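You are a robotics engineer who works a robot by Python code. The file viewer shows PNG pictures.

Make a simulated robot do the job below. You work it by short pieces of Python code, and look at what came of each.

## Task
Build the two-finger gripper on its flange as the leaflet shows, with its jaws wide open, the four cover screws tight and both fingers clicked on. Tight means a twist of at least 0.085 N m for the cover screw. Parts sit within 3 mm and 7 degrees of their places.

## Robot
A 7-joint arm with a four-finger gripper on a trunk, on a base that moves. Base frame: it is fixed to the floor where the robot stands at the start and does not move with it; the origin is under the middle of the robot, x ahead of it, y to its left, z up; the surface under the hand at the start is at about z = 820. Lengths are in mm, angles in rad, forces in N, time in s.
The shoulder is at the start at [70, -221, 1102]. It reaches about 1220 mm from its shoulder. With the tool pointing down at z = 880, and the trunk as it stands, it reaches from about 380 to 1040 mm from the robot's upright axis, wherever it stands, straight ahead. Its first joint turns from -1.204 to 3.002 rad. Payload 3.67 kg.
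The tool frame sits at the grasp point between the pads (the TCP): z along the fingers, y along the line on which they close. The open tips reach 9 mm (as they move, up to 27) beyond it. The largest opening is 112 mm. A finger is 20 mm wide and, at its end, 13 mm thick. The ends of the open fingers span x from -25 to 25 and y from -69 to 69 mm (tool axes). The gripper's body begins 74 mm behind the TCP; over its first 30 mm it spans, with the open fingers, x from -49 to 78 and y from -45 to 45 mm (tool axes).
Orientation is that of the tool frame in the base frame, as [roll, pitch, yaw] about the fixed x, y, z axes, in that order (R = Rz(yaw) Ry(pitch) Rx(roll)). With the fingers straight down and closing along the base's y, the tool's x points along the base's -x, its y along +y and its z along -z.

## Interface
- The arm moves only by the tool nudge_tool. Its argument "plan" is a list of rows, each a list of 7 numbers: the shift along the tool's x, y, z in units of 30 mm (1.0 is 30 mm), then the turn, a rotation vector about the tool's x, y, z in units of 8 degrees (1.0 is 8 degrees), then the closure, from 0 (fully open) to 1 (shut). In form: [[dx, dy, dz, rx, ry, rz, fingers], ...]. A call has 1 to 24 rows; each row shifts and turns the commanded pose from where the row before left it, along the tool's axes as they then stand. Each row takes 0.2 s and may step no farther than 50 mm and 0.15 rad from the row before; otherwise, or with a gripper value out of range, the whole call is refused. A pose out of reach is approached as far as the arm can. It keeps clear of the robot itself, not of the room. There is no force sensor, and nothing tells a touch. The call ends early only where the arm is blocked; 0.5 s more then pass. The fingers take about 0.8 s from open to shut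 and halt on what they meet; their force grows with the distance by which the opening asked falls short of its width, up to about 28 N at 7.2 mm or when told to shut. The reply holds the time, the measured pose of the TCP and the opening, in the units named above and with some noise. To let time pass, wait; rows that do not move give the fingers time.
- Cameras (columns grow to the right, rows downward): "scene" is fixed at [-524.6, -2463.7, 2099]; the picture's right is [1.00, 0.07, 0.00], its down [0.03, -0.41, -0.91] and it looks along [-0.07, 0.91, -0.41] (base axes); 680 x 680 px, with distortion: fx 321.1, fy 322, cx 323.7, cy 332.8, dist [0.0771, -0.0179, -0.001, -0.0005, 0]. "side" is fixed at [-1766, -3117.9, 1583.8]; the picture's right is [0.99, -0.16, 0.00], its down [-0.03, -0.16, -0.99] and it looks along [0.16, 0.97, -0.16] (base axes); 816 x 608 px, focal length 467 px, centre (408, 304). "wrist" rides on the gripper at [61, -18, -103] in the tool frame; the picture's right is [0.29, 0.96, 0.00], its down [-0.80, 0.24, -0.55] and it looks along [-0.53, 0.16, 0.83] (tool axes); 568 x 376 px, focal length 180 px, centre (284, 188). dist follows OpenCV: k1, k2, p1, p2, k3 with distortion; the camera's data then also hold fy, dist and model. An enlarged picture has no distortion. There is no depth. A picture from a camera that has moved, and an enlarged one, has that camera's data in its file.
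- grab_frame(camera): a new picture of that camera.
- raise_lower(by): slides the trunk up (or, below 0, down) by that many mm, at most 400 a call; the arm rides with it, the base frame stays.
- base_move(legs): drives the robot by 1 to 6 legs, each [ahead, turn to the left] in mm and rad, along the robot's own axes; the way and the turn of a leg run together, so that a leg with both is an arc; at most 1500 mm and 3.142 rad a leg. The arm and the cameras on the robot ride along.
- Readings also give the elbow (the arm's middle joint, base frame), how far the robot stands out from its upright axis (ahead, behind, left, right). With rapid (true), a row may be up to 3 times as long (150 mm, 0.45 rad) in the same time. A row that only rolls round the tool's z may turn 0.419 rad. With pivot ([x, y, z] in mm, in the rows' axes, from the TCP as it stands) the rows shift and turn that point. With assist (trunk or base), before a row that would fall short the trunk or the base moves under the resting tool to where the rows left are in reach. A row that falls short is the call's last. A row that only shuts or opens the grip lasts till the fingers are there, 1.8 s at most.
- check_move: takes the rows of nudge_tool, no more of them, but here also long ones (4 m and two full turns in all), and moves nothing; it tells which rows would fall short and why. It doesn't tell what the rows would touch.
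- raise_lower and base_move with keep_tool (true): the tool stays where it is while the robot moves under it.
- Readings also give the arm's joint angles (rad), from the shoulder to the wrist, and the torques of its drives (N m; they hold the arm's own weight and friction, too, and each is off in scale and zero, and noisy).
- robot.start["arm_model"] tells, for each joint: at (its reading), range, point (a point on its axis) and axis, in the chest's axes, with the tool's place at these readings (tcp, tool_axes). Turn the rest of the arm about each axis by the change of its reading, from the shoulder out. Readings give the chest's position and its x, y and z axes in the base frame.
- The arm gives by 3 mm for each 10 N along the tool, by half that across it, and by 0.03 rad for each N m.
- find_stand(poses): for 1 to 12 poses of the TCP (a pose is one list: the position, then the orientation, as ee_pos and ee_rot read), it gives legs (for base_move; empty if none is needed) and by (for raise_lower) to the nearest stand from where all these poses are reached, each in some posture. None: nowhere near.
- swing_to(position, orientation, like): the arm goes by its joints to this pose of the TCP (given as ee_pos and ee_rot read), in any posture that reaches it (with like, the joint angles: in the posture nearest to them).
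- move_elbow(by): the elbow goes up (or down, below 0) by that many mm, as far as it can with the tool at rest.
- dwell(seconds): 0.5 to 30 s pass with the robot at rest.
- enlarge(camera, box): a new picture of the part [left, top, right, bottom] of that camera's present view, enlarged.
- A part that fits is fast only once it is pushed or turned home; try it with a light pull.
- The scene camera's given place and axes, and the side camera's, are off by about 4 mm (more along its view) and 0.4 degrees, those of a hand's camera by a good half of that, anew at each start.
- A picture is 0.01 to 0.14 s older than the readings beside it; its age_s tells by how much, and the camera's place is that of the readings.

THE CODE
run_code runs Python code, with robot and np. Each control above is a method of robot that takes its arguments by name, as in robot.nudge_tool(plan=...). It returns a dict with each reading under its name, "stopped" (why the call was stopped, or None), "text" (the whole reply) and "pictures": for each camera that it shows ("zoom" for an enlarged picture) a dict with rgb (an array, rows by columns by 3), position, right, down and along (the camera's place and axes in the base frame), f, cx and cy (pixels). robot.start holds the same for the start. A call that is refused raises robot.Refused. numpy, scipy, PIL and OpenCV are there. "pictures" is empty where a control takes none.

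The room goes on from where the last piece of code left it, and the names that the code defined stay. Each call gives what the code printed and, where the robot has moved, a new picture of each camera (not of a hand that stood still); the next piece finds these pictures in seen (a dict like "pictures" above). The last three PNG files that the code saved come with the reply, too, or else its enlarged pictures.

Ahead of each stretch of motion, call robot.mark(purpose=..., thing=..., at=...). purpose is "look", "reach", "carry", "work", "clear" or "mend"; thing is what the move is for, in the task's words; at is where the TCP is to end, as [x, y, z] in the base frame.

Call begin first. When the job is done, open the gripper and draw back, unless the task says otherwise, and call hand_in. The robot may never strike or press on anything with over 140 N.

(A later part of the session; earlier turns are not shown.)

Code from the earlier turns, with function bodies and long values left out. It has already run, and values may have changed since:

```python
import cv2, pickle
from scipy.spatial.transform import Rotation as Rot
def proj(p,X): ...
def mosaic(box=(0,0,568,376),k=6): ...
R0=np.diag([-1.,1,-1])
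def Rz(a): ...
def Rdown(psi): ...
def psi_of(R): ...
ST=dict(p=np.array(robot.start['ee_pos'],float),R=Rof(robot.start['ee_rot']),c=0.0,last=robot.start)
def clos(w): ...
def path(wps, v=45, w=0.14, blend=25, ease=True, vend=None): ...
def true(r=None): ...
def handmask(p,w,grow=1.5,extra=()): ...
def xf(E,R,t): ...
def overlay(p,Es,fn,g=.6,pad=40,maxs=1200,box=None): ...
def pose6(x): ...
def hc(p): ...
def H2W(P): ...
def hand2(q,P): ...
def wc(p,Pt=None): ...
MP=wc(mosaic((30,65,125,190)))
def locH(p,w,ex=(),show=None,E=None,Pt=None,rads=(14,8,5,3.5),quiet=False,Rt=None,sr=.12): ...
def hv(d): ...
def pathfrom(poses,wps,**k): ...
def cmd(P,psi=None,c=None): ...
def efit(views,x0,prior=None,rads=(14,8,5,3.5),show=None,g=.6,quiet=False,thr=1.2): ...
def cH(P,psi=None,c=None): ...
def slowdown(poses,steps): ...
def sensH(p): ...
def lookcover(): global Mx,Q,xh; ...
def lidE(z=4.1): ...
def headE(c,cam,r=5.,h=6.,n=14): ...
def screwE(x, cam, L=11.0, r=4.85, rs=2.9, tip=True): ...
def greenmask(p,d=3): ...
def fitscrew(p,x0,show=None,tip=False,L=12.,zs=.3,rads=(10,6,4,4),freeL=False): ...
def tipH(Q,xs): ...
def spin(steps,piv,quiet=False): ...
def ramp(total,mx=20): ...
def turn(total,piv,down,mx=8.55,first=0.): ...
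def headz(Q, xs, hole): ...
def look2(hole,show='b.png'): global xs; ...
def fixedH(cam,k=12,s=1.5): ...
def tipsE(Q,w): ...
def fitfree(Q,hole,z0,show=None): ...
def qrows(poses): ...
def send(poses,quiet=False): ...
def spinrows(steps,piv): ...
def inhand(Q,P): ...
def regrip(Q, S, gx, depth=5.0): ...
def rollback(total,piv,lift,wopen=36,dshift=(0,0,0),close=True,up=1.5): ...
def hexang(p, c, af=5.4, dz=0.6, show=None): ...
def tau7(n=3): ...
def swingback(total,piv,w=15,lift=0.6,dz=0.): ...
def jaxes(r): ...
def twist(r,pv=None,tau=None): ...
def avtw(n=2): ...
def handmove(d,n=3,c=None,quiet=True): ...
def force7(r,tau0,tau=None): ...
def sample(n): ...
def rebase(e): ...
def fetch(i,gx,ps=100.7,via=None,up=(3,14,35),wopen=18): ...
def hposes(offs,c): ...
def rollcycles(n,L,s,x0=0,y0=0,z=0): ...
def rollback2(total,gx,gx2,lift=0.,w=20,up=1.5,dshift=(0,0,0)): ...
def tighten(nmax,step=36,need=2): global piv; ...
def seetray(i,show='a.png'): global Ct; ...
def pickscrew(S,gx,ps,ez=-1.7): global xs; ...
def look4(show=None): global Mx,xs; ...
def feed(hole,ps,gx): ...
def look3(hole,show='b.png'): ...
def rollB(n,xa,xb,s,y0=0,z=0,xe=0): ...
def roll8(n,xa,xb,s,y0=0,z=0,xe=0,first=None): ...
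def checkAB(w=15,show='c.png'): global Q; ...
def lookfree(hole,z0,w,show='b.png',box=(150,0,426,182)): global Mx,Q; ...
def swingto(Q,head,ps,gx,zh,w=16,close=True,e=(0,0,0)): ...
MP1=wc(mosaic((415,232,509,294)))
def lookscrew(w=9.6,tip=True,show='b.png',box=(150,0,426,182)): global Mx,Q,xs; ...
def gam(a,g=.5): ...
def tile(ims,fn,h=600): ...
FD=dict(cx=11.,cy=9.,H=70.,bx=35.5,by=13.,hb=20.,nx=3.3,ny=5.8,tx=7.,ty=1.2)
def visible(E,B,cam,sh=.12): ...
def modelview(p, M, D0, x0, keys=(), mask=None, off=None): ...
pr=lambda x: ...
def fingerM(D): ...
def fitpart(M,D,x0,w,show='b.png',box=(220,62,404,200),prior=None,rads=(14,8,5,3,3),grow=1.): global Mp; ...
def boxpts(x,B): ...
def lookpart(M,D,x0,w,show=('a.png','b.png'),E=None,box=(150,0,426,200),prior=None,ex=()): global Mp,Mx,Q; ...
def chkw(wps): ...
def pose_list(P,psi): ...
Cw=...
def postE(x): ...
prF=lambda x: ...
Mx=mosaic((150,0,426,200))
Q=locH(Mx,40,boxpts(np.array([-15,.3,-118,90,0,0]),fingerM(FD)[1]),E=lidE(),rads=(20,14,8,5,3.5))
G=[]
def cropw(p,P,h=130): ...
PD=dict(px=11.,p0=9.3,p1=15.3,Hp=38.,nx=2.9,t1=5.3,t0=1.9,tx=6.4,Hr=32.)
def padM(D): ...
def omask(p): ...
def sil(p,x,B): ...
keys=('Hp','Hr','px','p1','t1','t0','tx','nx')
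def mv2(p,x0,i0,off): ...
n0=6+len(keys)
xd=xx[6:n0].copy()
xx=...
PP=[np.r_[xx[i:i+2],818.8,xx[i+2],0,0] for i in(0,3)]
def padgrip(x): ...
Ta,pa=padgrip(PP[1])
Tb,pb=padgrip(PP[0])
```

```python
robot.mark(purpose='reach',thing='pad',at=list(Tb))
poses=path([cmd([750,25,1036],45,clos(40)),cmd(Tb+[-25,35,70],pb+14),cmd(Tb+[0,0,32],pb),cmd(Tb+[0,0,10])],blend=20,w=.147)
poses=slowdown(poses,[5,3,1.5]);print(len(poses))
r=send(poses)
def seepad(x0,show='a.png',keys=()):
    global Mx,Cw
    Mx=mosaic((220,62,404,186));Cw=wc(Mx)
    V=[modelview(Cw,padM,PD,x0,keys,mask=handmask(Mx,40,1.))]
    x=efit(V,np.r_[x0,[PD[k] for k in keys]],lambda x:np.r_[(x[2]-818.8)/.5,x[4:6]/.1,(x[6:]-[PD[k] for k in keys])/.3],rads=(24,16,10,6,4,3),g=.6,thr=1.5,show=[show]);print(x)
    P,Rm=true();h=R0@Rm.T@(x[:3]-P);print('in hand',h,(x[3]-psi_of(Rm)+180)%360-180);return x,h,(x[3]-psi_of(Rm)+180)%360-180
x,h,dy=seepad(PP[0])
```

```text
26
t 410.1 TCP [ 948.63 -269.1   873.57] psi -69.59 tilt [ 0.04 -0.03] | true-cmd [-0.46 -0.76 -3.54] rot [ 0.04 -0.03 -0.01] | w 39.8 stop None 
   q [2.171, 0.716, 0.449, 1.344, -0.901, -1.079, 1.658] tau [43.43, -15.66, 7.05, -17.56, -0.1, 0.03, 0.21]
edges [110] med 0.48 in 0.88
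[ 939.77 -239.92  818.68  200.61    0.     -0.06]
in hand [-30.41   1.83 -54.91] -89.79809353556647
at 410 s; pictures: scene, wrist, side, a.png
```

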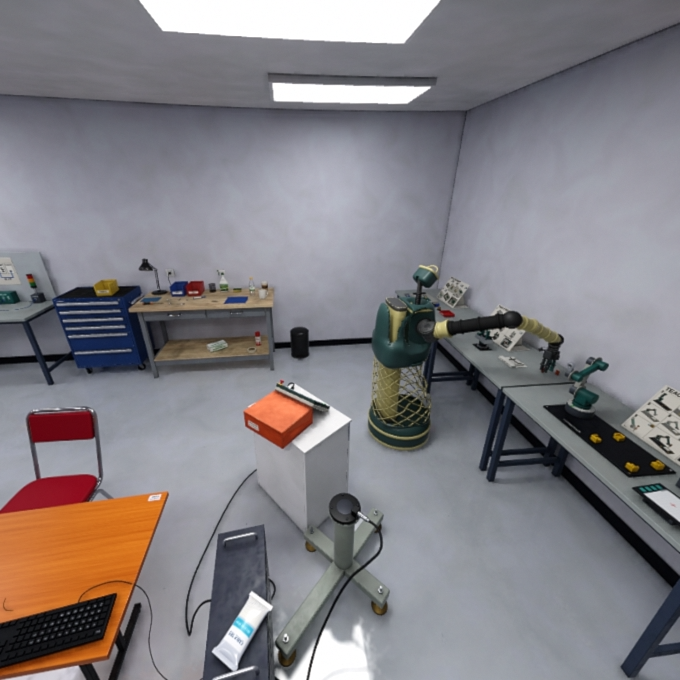

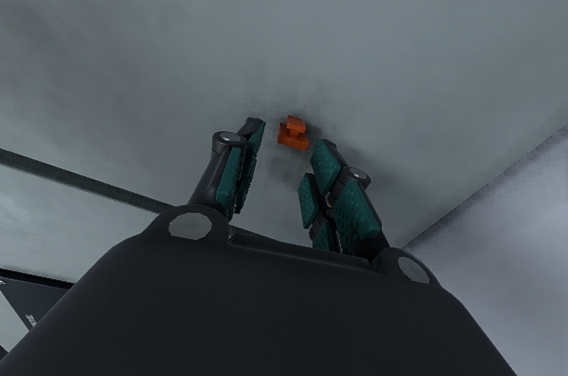

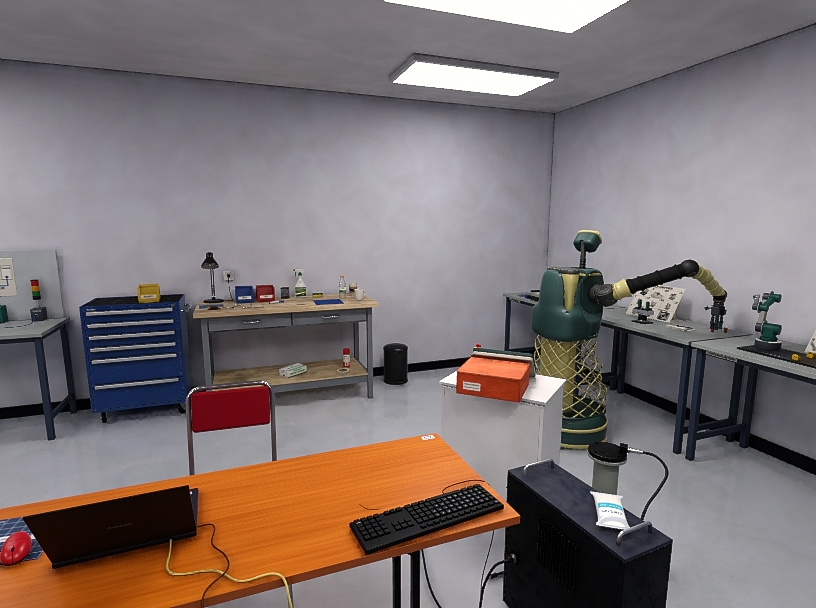

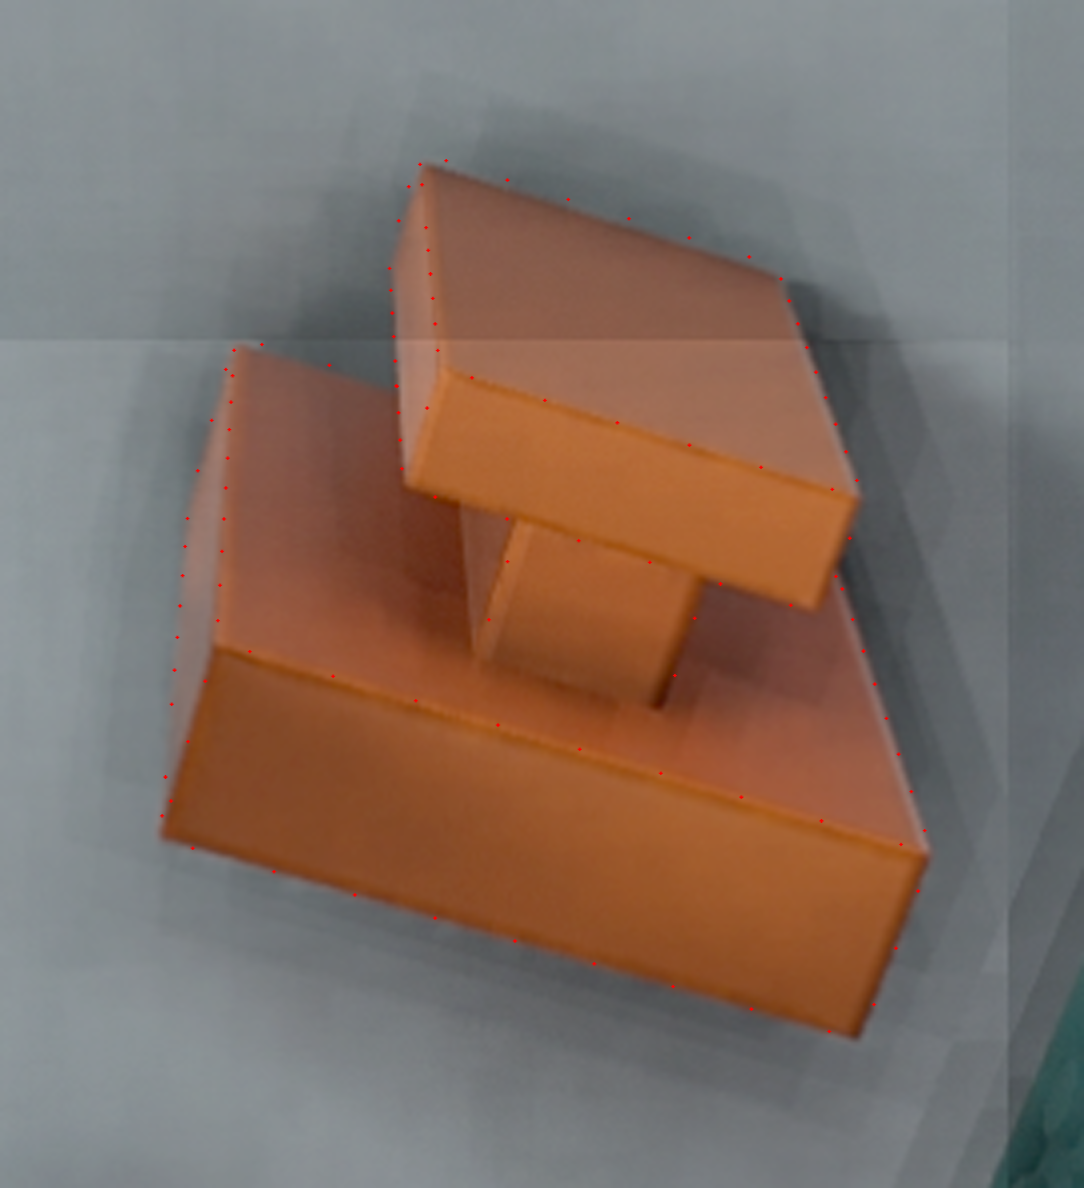

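```python
_pm=padM
def padM(D):
    E,B=_pm(D);E=E.copy();E[E[:,2]<.01,2]=D['ch'];B=B.copy();B[:,0,2]=D['ch'];return E,B
PD['ch']=1.2
def grippad(h,dy):
    p0=ST['p'].copy();Rr=ST['R'];d=Rr@R0@(h-np.array([-29.,.3,-55.9]));Rn=Rz(dy+90)@Rr
    r=send([(p0+d*.8,Rn,clos(36)),(p0+d,Rn,clos(29)),(p0+d,Rn,clos(24.5)),(p0+d,Rn,1.)]);return r
r=grippad(h,dy)
prP=lambda x:np.r_[(x[1]-.3)/.3,(x[2]+55.9)/.5,(x[3]+90)/1.,x[4]/1.,x[5]/1.5]
xq=fitpart(padM,PD,np.array([-29,.3,-55.9,-90,0,0]),22,prior=prP,grow=.3)
```

```text
t 411.3 TCP [ 951.02 -267.19  874.26] psi -69.56 tilt [0.19 0.07] | true-cmd [ 1.04 -0.78 -3.75] rot [ 0.19  0.07 -0.22] | w 22.0 stop None 
   q [2.168, 0.71, 0.452, 1.335, -0.895, -1.082, 1.655] tau [43.04, -16.08, 6.99, -17.06, -0.08, 0.02, 0.27]
edges [76] med 0.27 in 1.0
part in hand [-28.12   0.75 -55.74 -89.77   0.8   -0.07]
at 411 s; pictures: scene, wrist, side, b.png
```

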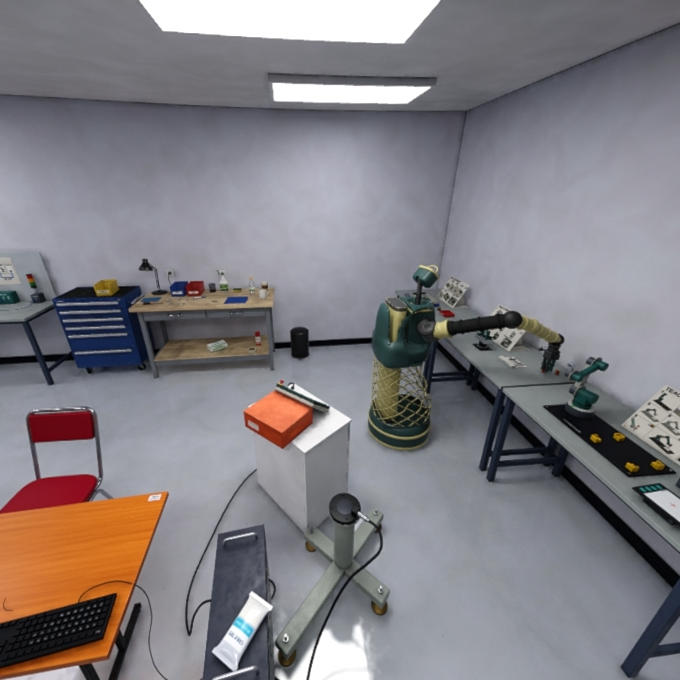

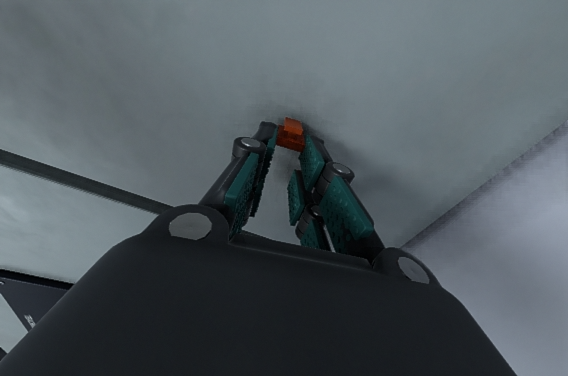

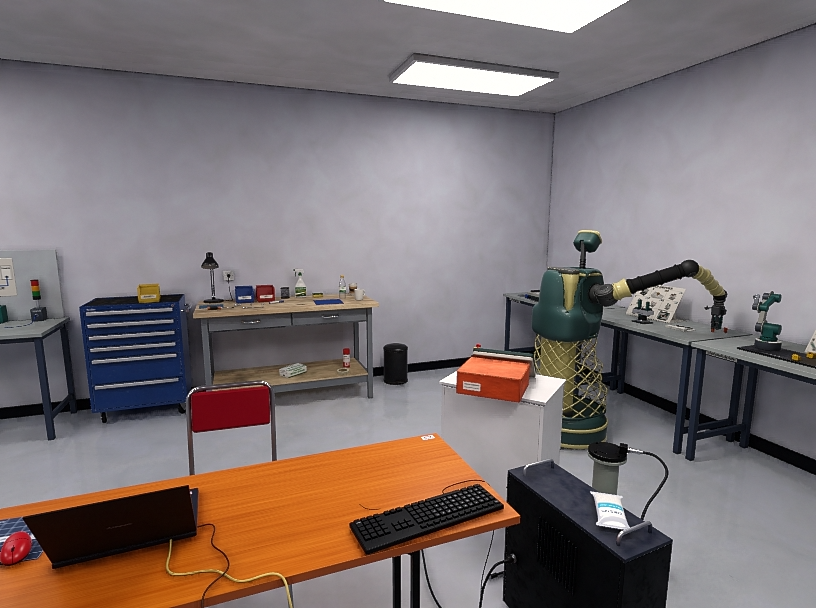

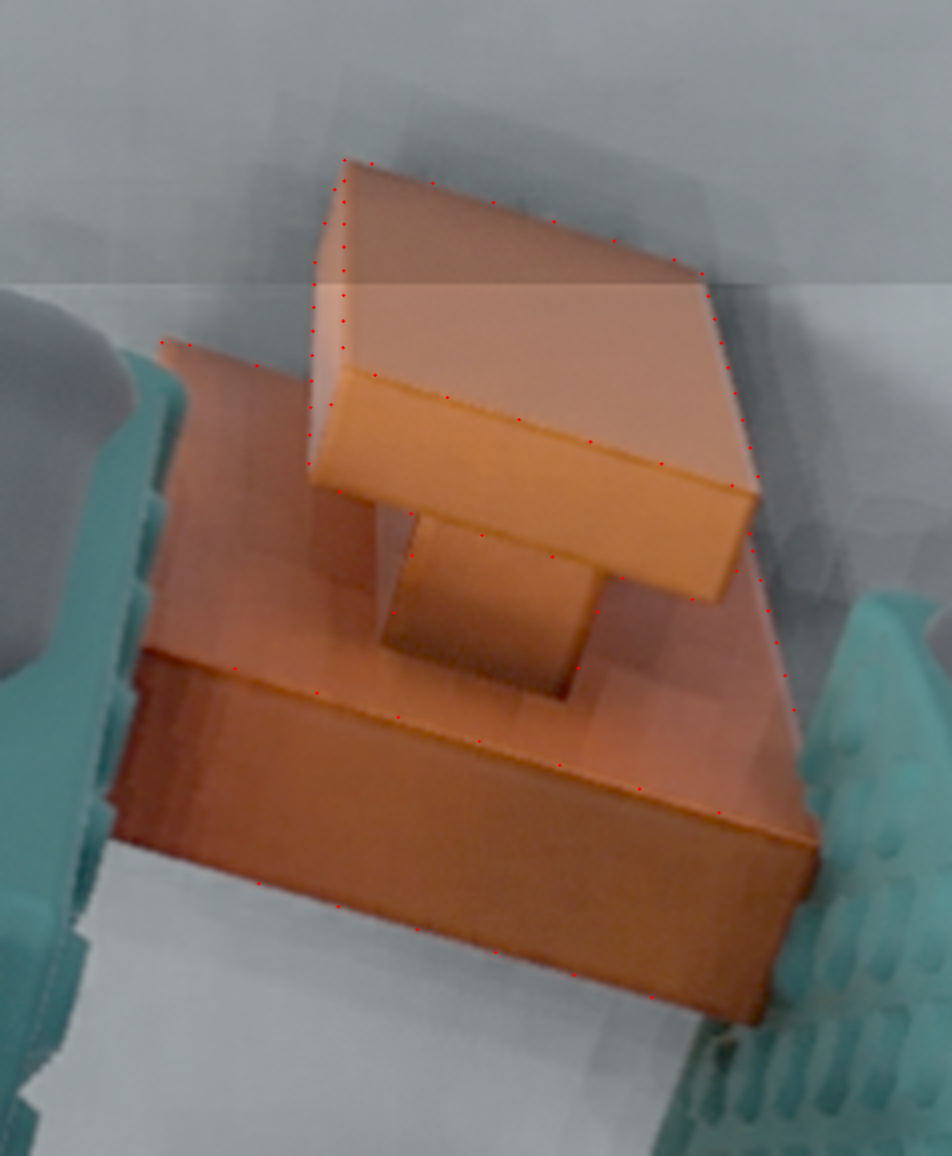

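```python
TH=np.array([.4,37.8,78.6])-Rz(-90)@xq[:3];print(TH)
robot.mark(purpose='carry',thing='pad',at=list(H2W(TH-[0,0,31])))
p0=ST['p'].copy();Rr=ST['R']
poses=[(p0+[0,0,u],Rr,1.0) for u in(4,15)]
poses=pathfrom(poses,[(p0+[-25,35,85],None,None),cH([12,-115,156],-88),cH(TH+[0,-6,20],-90),cH(TH+[0,0,7],-90)],blend=22,w=.147)
poses=slowdown(poses,[3,2.5,1.5]);print(len(poses))
r=send(poses)
def hullmask(p,x,B,grow=.5):
    B=B.copy();B[:,0]-=grow;B[:,1]+=grow;return sil(p,x,B)
def lookpad(xq,g0,show='a.png',zs=.5,w=22):
    # pad in hand, hand in housing, finger in housing; then pad in the finger's frame
    global Q,Mx
    Mx=mosaic((150,0,426,200));q=hc(Mx)
    pr=lambda x:np.r_[(x[1]-.3)/.5,(x[2]-xq[2])/zs,(x[3]-xq[3])/1.,x[4]/1.5,x[5]/2.]
    x=efit([modelview(q,padM,PD,xq,mask=handmask(Mx,w,.3))],xq,pr,rads=(10,6,4,3,3),g=.6,thr=1.5)
    gm=greenmask(Mx,4)|(cv2.dilate(omask(Mx).astype(np.uint8),np.ones((9,9),np.uint8))>0)
    global handmask_
    hm=handmask
    globals()['handmask']=lambda p,w,g,ex=():hm(p,w,g,ex)|gm
    try:Q=locH(Mx,w,(),E=lidE(),rads=(20,14,8,5,3.5),show='c.png')
    finally:globals()['handmask']=hm
    R_,t=pose6(x);Rh=Q['Rt']@R0@R_;Ph=hand2(Q,t)
    m=handmask(Mx,w,.5)|hullmask(q,x,padM(PD)[1],.25)
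    g=efit([modelview(Q,fingerM,FD,g0,mask=m)],g0,lambda v:np.r_[(v[4:6]-g0[4:6])/1.,(v[2]-5.3)/.2,(v[3]-g0[3])/1.],rads=(16,10,6,4,3),g=.5,thr=1.)
    Rg,tg=pose6(g);d=Rg.T@(Ph-tg);rv=np.degrees(Rot.from_matrix(Rg.T@Rh).as_rotvec())
    print('pad in hand',x,'\nfinger',g,'\npad in finger',d,'turn',rv)
    Eg=modelview(Q,fingerM,FD,g)[2](g);u=proj(Q,Eg[:,:3]).astype(int);Eg=Eg[~m[np.clip(u[:,1],0,m.shape[0]-1),np.clip(u[:,0],0,m.shape[1]-1)]]
    Ep=modelview(q,padM,PD,x)[2](x);Ep=np.c_[np.array([hand2(Q,e) for e in Ep[:,:3]]),Ep[:,3:]]
    c=proj(Q,tg+Rg@[0,2,FD['H']]).astype(int)
    overlay(Q,[Eg,Ep],show,g=.55,box=(c[0]-150,c[1]-150,c[0]+150,c[1]+150))
    return x,g,d,rv
xq,g,d,rv=lookpad(xq,G[1])
```

```text
[ -0.35   9.68 134.34]
20
t 415.6 TCP [ 659.49  143.55 1049.65] psi -79.38 tilt [-0.1   0.11] | true-cmd [ 1.51 -0.55 -3.56] rot [-0.1   0.11 -0.04] | w 22.0 stop None 
   q [2.532, 0.255, 0.668, 1.857, -0.656, -1.012, 2.503] tau [36.22, -1.87, 4.63, -19.77, -0.1, 0.02, 0.25]
edges [74] med 0.32 in 0.95
edges [101] med 0.33 in 0.85
corr [-0.77  0.48  0.33  0.07  0.12 -0.04] hand in housing [ -0.32   9.44 132.65] psi -90.13 tilt [-0.01  0.25]
edges [102] med 0.38 in 0.92
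pad in hand [-28.2    0.73 -55.69 -90.03   0.82   0.08] 
finger [  0.04  37.28   5.27 179.74   0.09   0.04] 
pad in finger [-0.15 -0.46 71.68] turn [0.01 0.62 0.1 ]
at 416 s; pictures: scene, wrist, side, c.png, a.png
```

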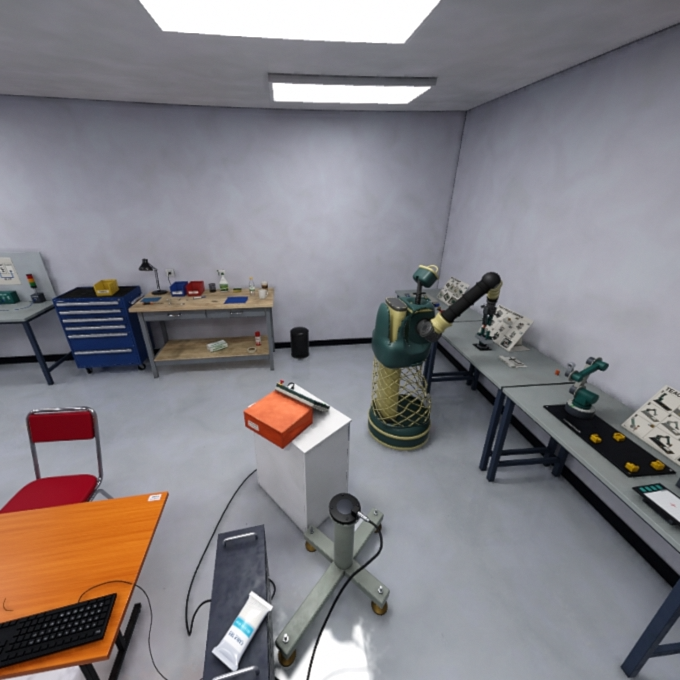

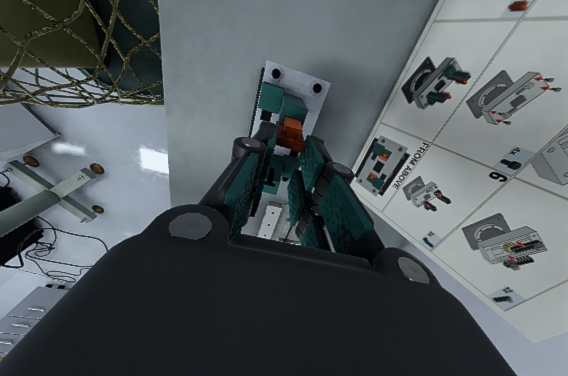

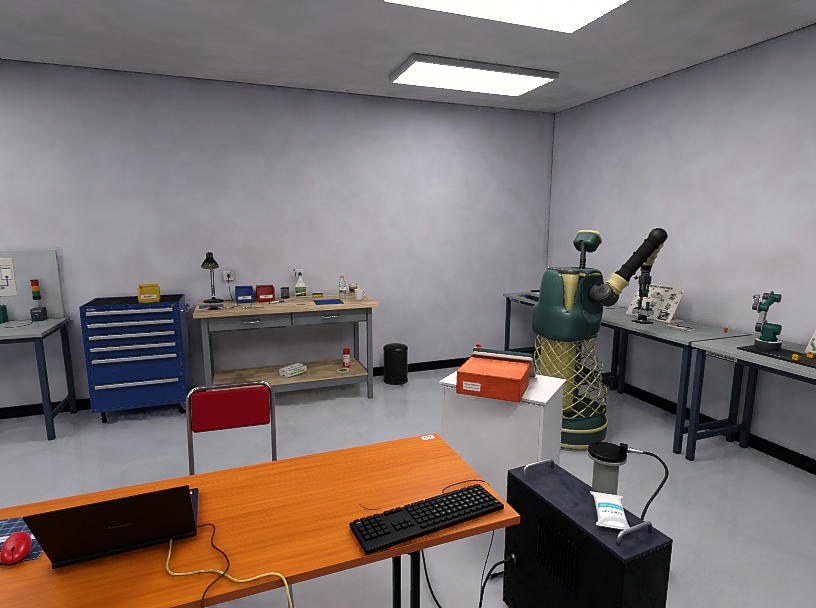

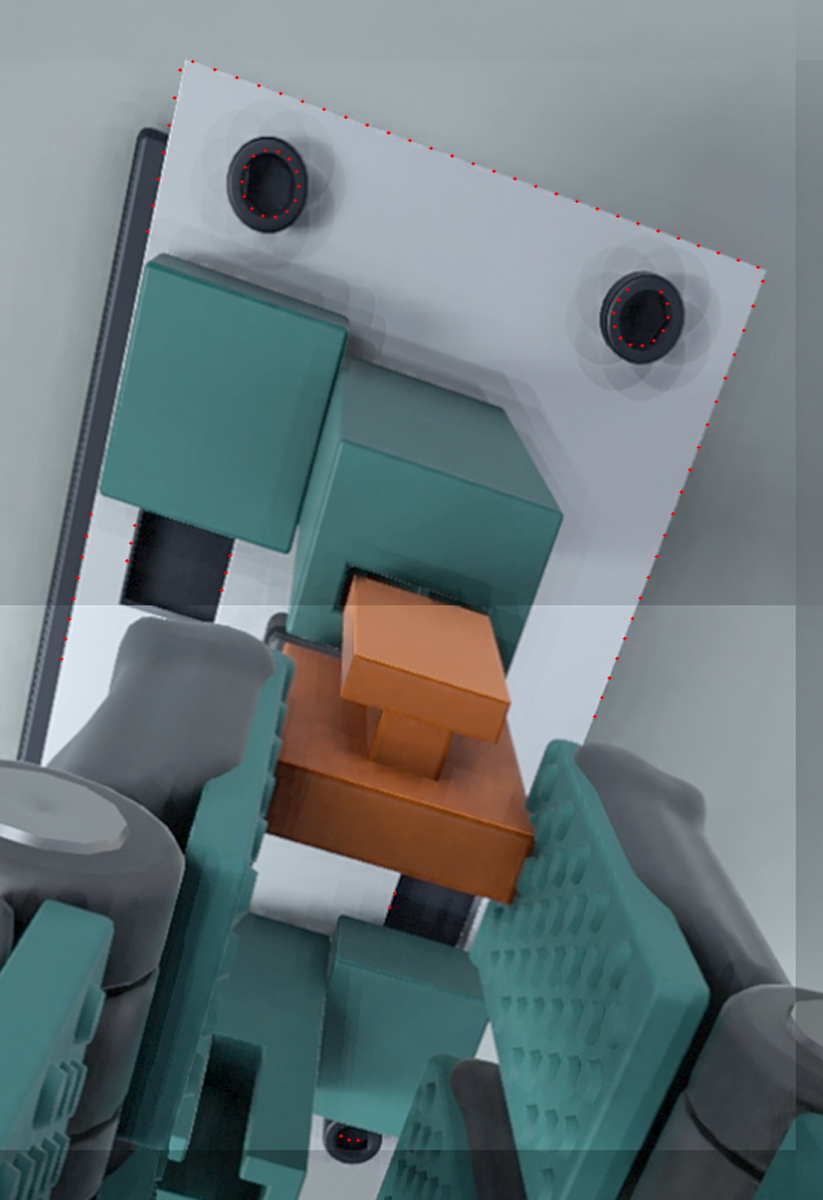

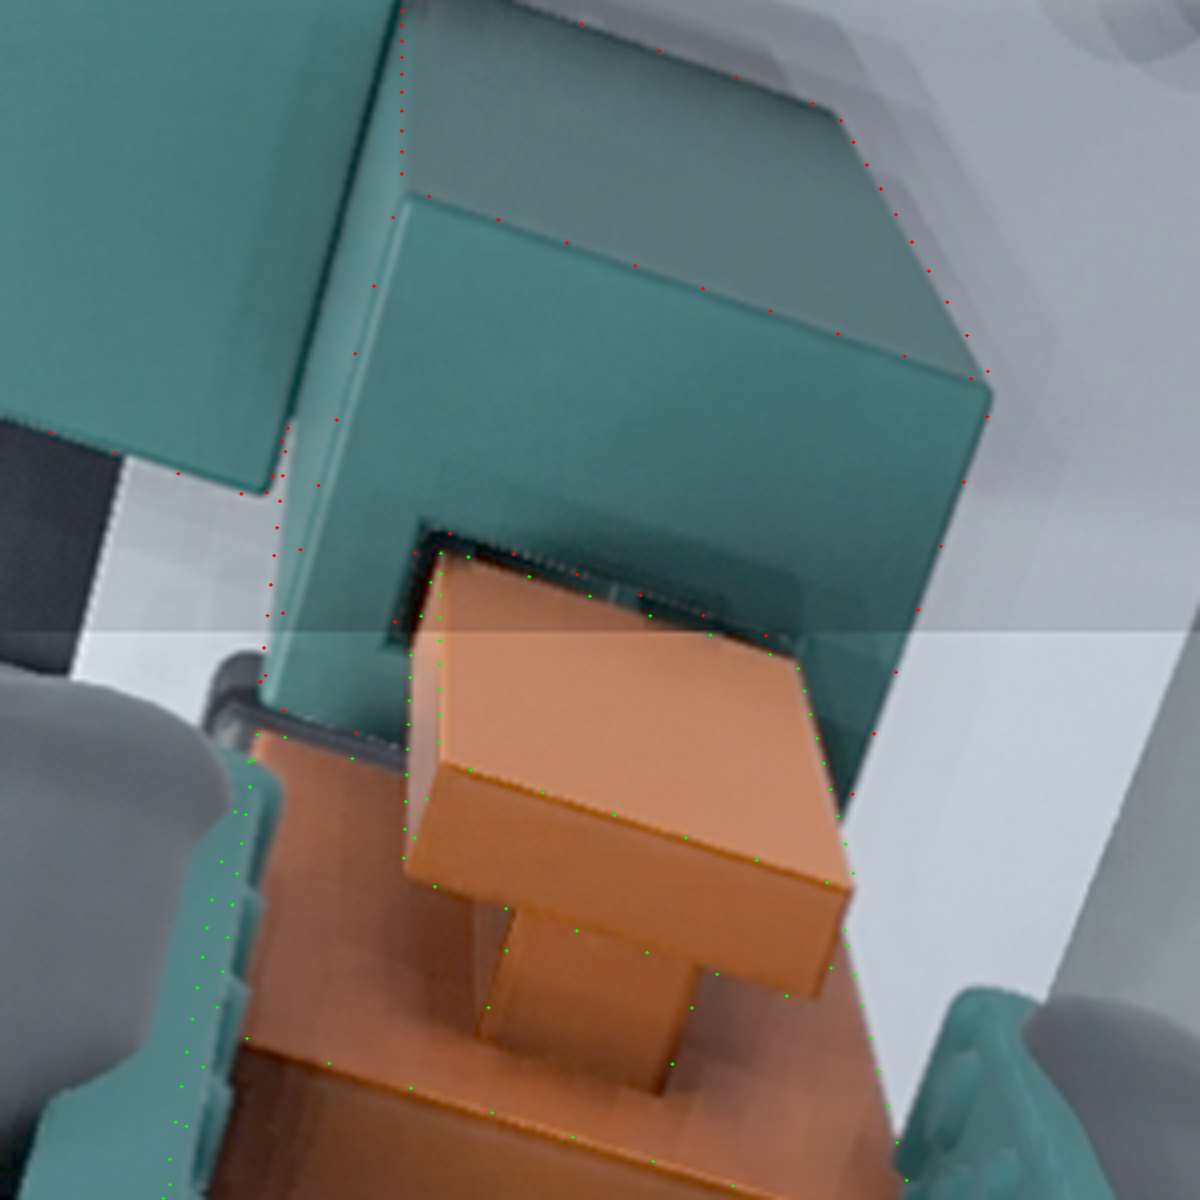

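```python
p0=ST['p'].copy();Rr=ST['R'];Rg,_=pose6(g);dd=hv(Rg@np.array([-d[0],.25-d[1],0]))
r=send([(p0+dd-[0,0,z],Rr,1.) for z in(.6,2,3.5,5.5,7.5)])
xq,g,d,rv=lookpad(xq,g)
```

```text
t 416.9 TCP [ 659.2   143.38 1043.86] psi -79.38 tilt [-0.04  0.05] | true-cmd [ 1.4  -0.07 -1.85] rot [-0.04  0.05 -0.04] | w 22.0 stop None 
   q [2.529, 0.25, 0.663, 1.862, -0.658, -0.998, 2.505] tau [35.96, -2.35, 4.36, -19.46, -0.11, 0.12, 0.28]
edges [74] med 0.32 in 0.93
edges [95] med 0.16 in 0.89
corr [-1.08  0.55  0.11  0.08  0.17 -0.02] hand in housing [ -1.02   9.42 126.6 ] psi -90.10 tilt [0.05 0.23]
edges [95] med 0.38 in 0.84
pad in hand [-28.04   0.79 -55.59 -89.95   0.96  -0.31] 
finger [ -0.27  37.74   5.28 180.23   0.16   0.24] 
pad in finger [ 0.41  0.05 65.75] turn [ 0.42  0.97 -0.28]
at 417 s; pictures: scene, wrist, side, c.png, a.png
```

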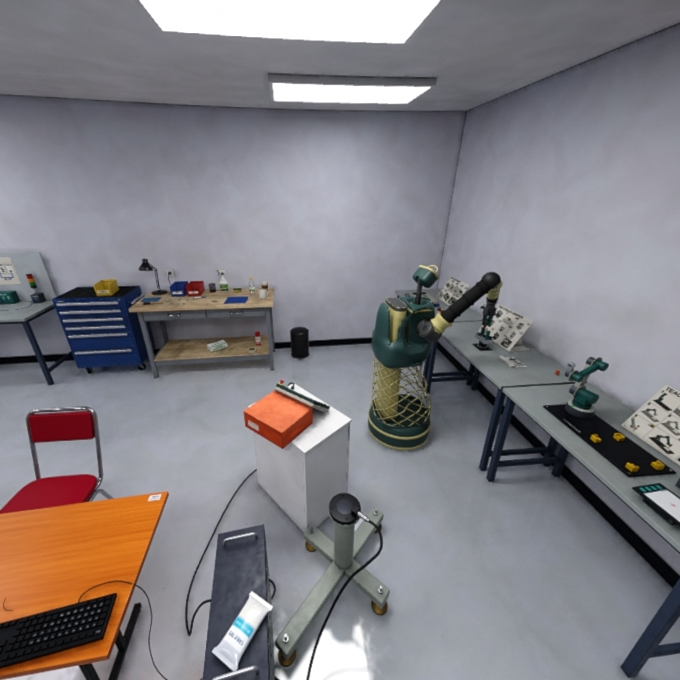

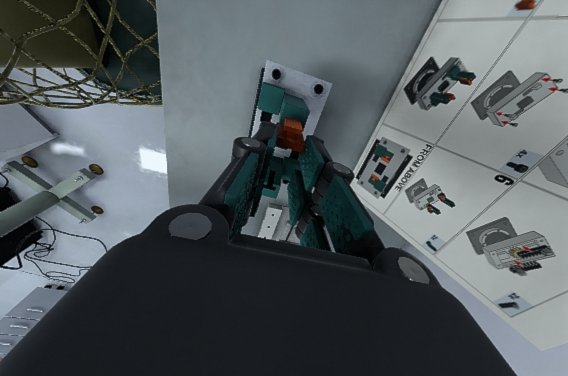

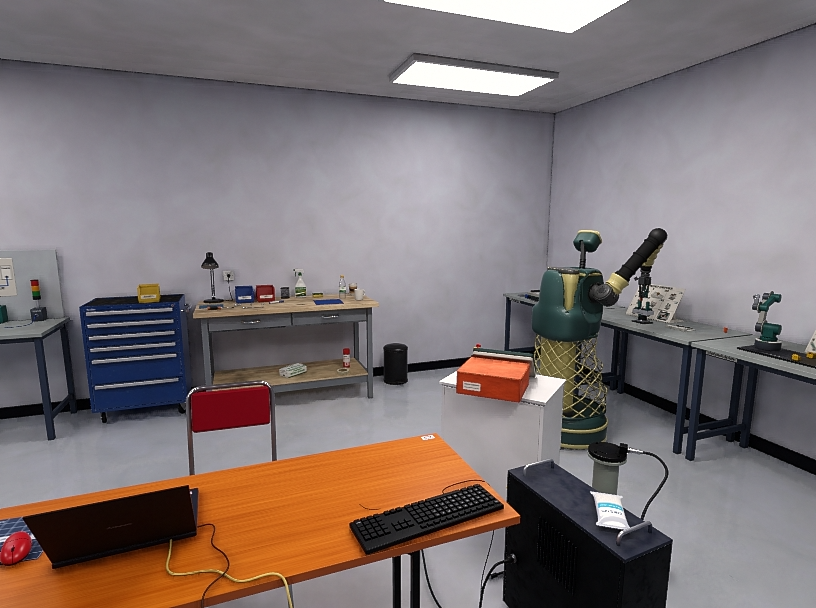

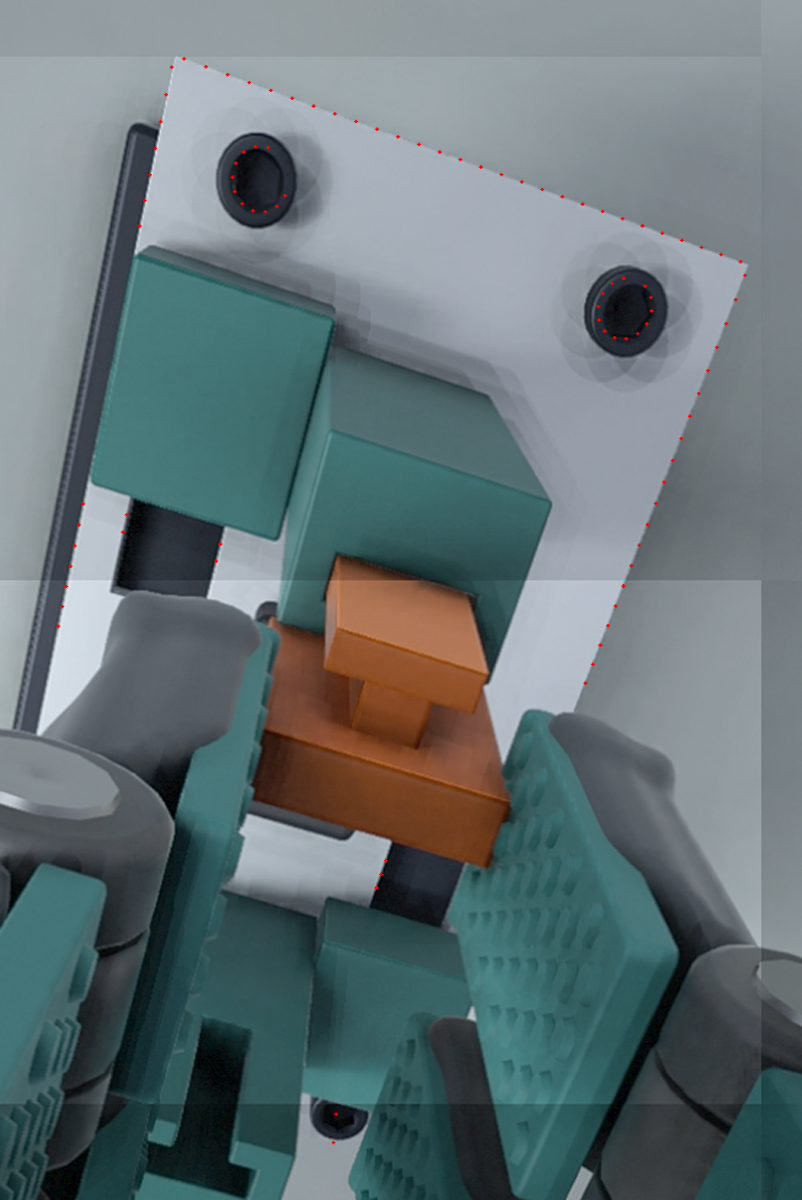

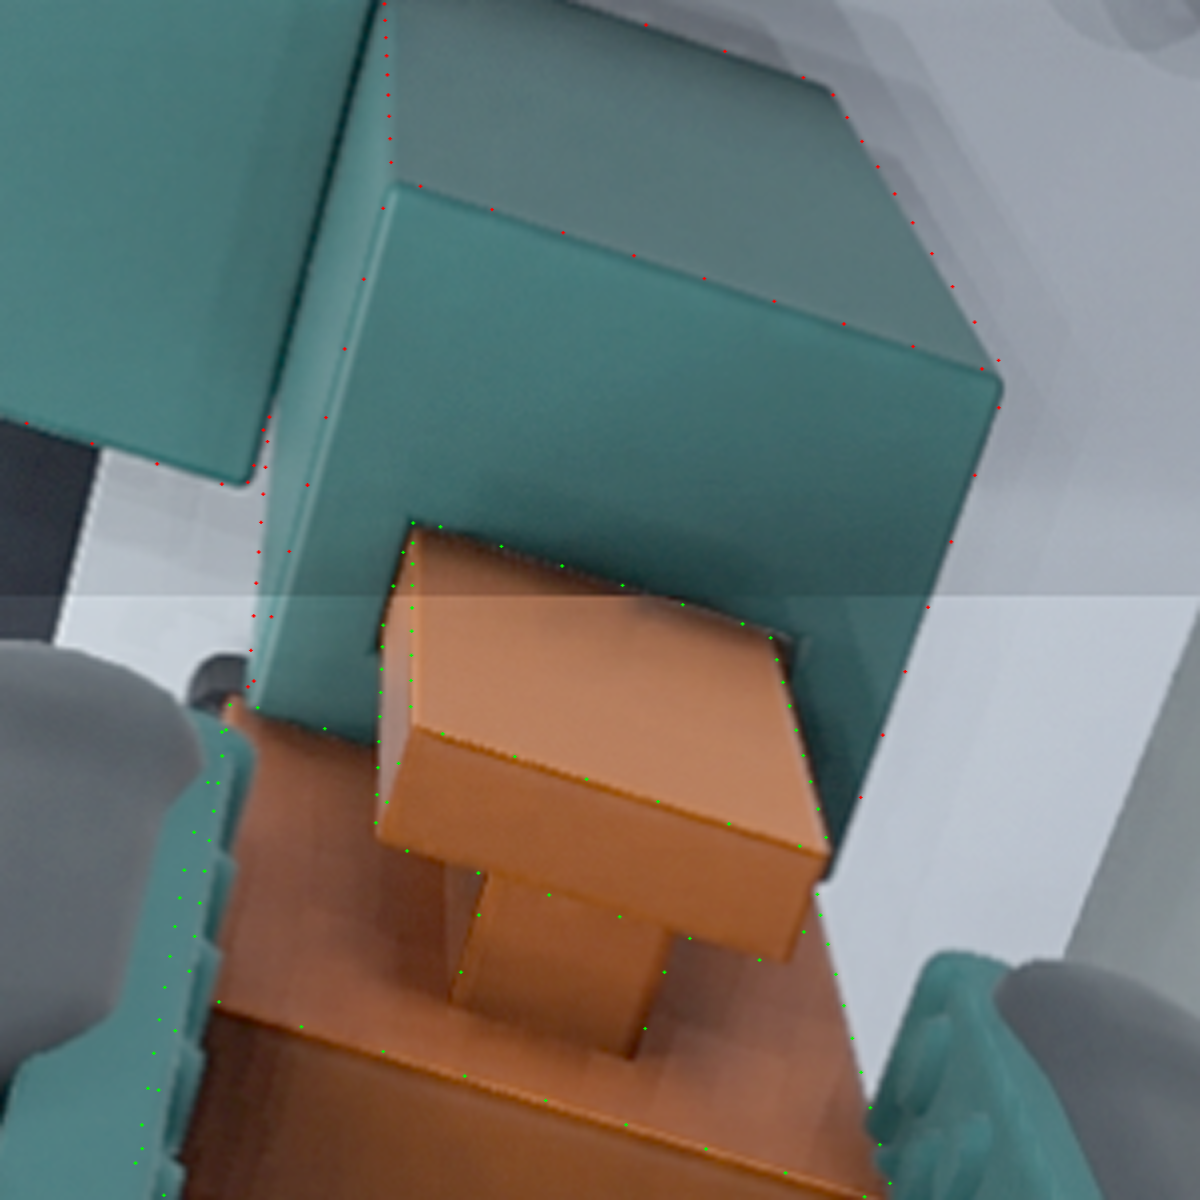

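```python
p0=ST['p'].copy();Rr=ST['R'];dd=hv([.6,0,0])
r=send([(p0+dd*min(1,z/5)-[0,0,z],Rr,1.) for z in(2,5,9,13.5,18,21.5,24,25.5)])
xq,g,d,rv=lookpad(xq,g,zs=.2)
```

```text
t 418.6 TCP [ 659.6   143.38 1020.16] psi -79.46 tilt [ 0. -0.] | true-cmd [ 1.21 -0.17 -0.05] rot [ 0.   -0.   -0.12] | w 22.0 stop None 
   q [2.503, 0.243, 0.651, 1.874, -0.679, -0.96, 2.52] tau [32.92, -3.6, 4.4, -16.57, 0.45, 0.02, 0.29]
edges [40] med 0.34 in 0.98
edges [93] med 0.17 in 0.88
corr [-0.47  0.67 -0.06  0.1   0.07  0.01] hand in housing [  0.2    9.52 102.75] psi -90.15 tilt [0.1  0.07]
edges [92] med 0.3 in 0.88
pad in hand [-28.2    0.29 -55.58 -90.03   0.07  -0.06] 
finger [  0.04  37.6    5.3  180.     0.08   0.78] 
pad in finger [ 0.11 -0.28 41.92] turn [ 0.04  0.79 -0.18]
at 419 s; pictures: scene, wrist, side, c.png, a.png
```

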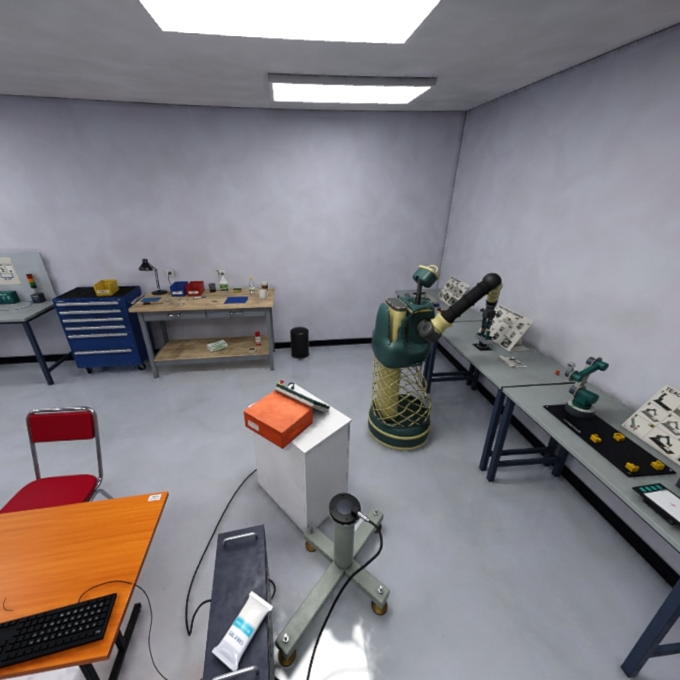

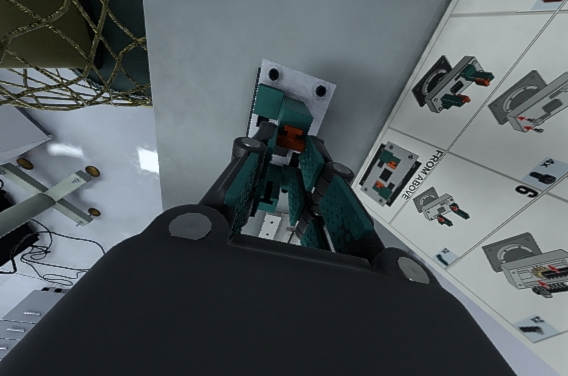

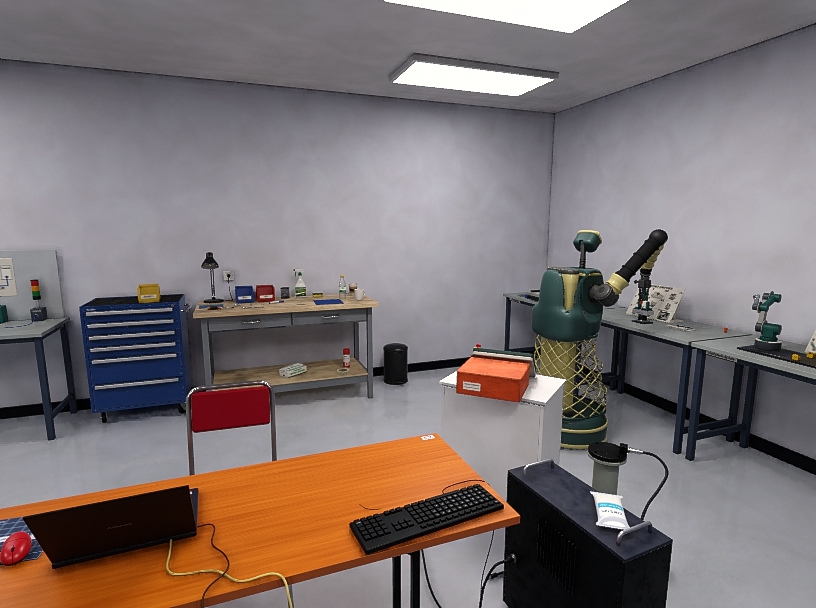

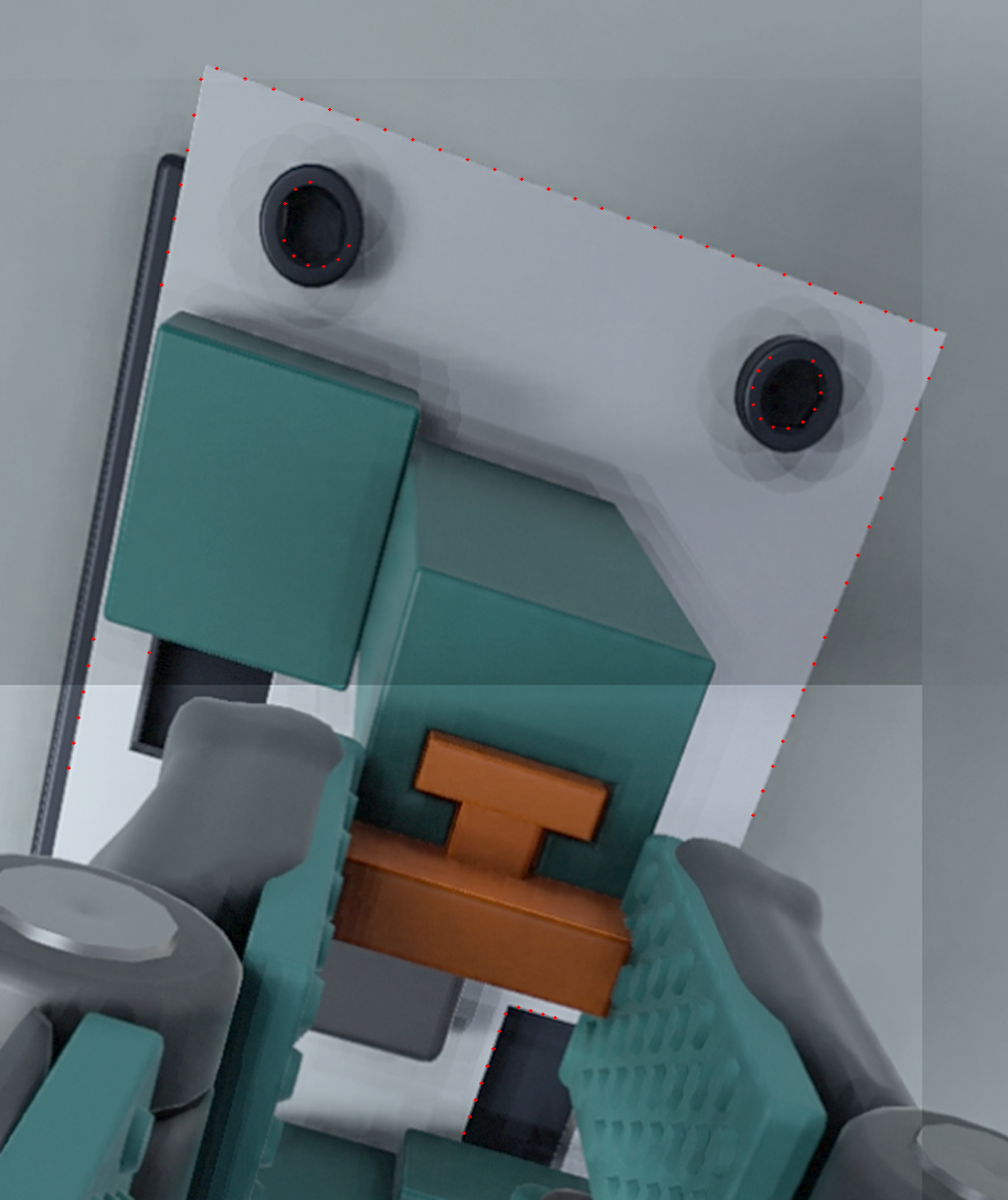

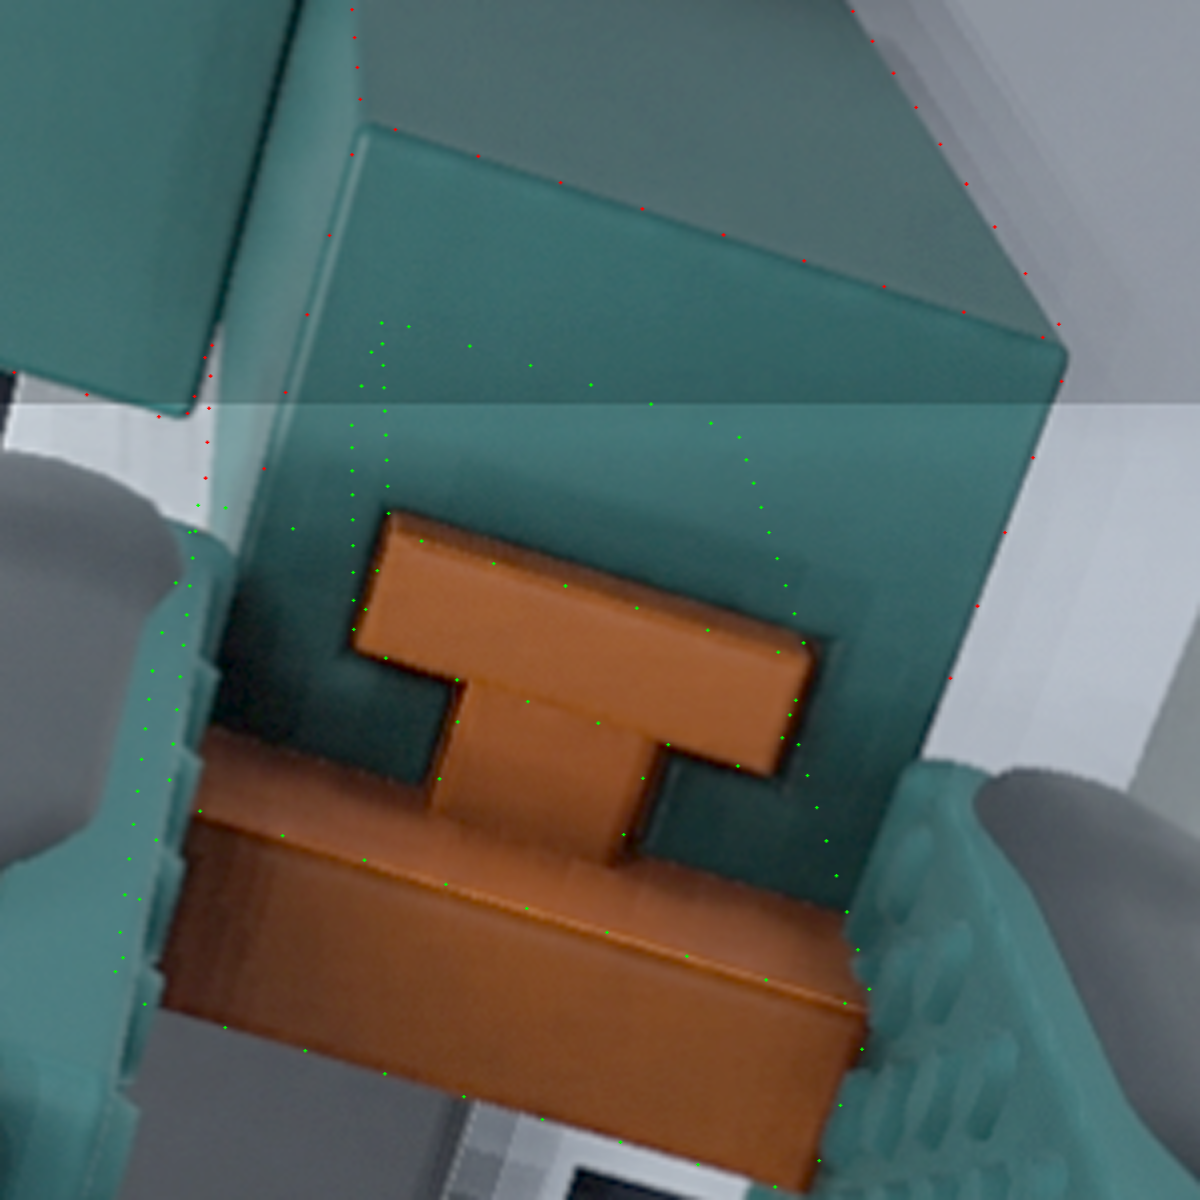

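```python
robot.mark(purpose='work',thing='pad',at=list(true()[0]))
p0=ST['p'].copy();Rr=ST['R'];dd=hv([0,.3,0])
r=send([(p0+dd-[0,0,z],Rr,1.) for z in(1.8,3.3)])
xq,g,d,rv=lookpad(xq,g,zs=.2)
```

```text
t 419.2 TCP [ 659.21  143.62 1020.51] psi -79.48 tilt [ 0.32 -0.17] | true-cmd [ 0.87 -0.23  3.6 ] rot [ 0.32 -0.17 -0.14] | w 22.0 stop None 
   q [2.505, 0.243, 0.651, 1.876, -0.681, -0.953, 2.52] tau [29.51, -4.31, 3.49, -13.5, 0.41, -0.11, 0.22]
edges [44] med 0.4 in 0.89
edges [95] med 0.17 in 0.87
corr [-0.54  0.25 -0.42  0.05  0.09 -0.01] hand in housing [ -0.27   9.3  102.79] psi -90.19 tilt [ 0.33 -0.13]
edges [90] med 0.47 in 0.89
pad in hand [-28.39   0.33 -55.58 -90.06   0.13   0.32] 
finger [ -0.19  37.63   5.34 180.04   0.17   0.76] 
pad in finger [ 0.07 -0.5  42.04] turn [-0.47  1.02 -0.29]
at 419 s; pictures: scene, wrist, side, c.png, a.png
```

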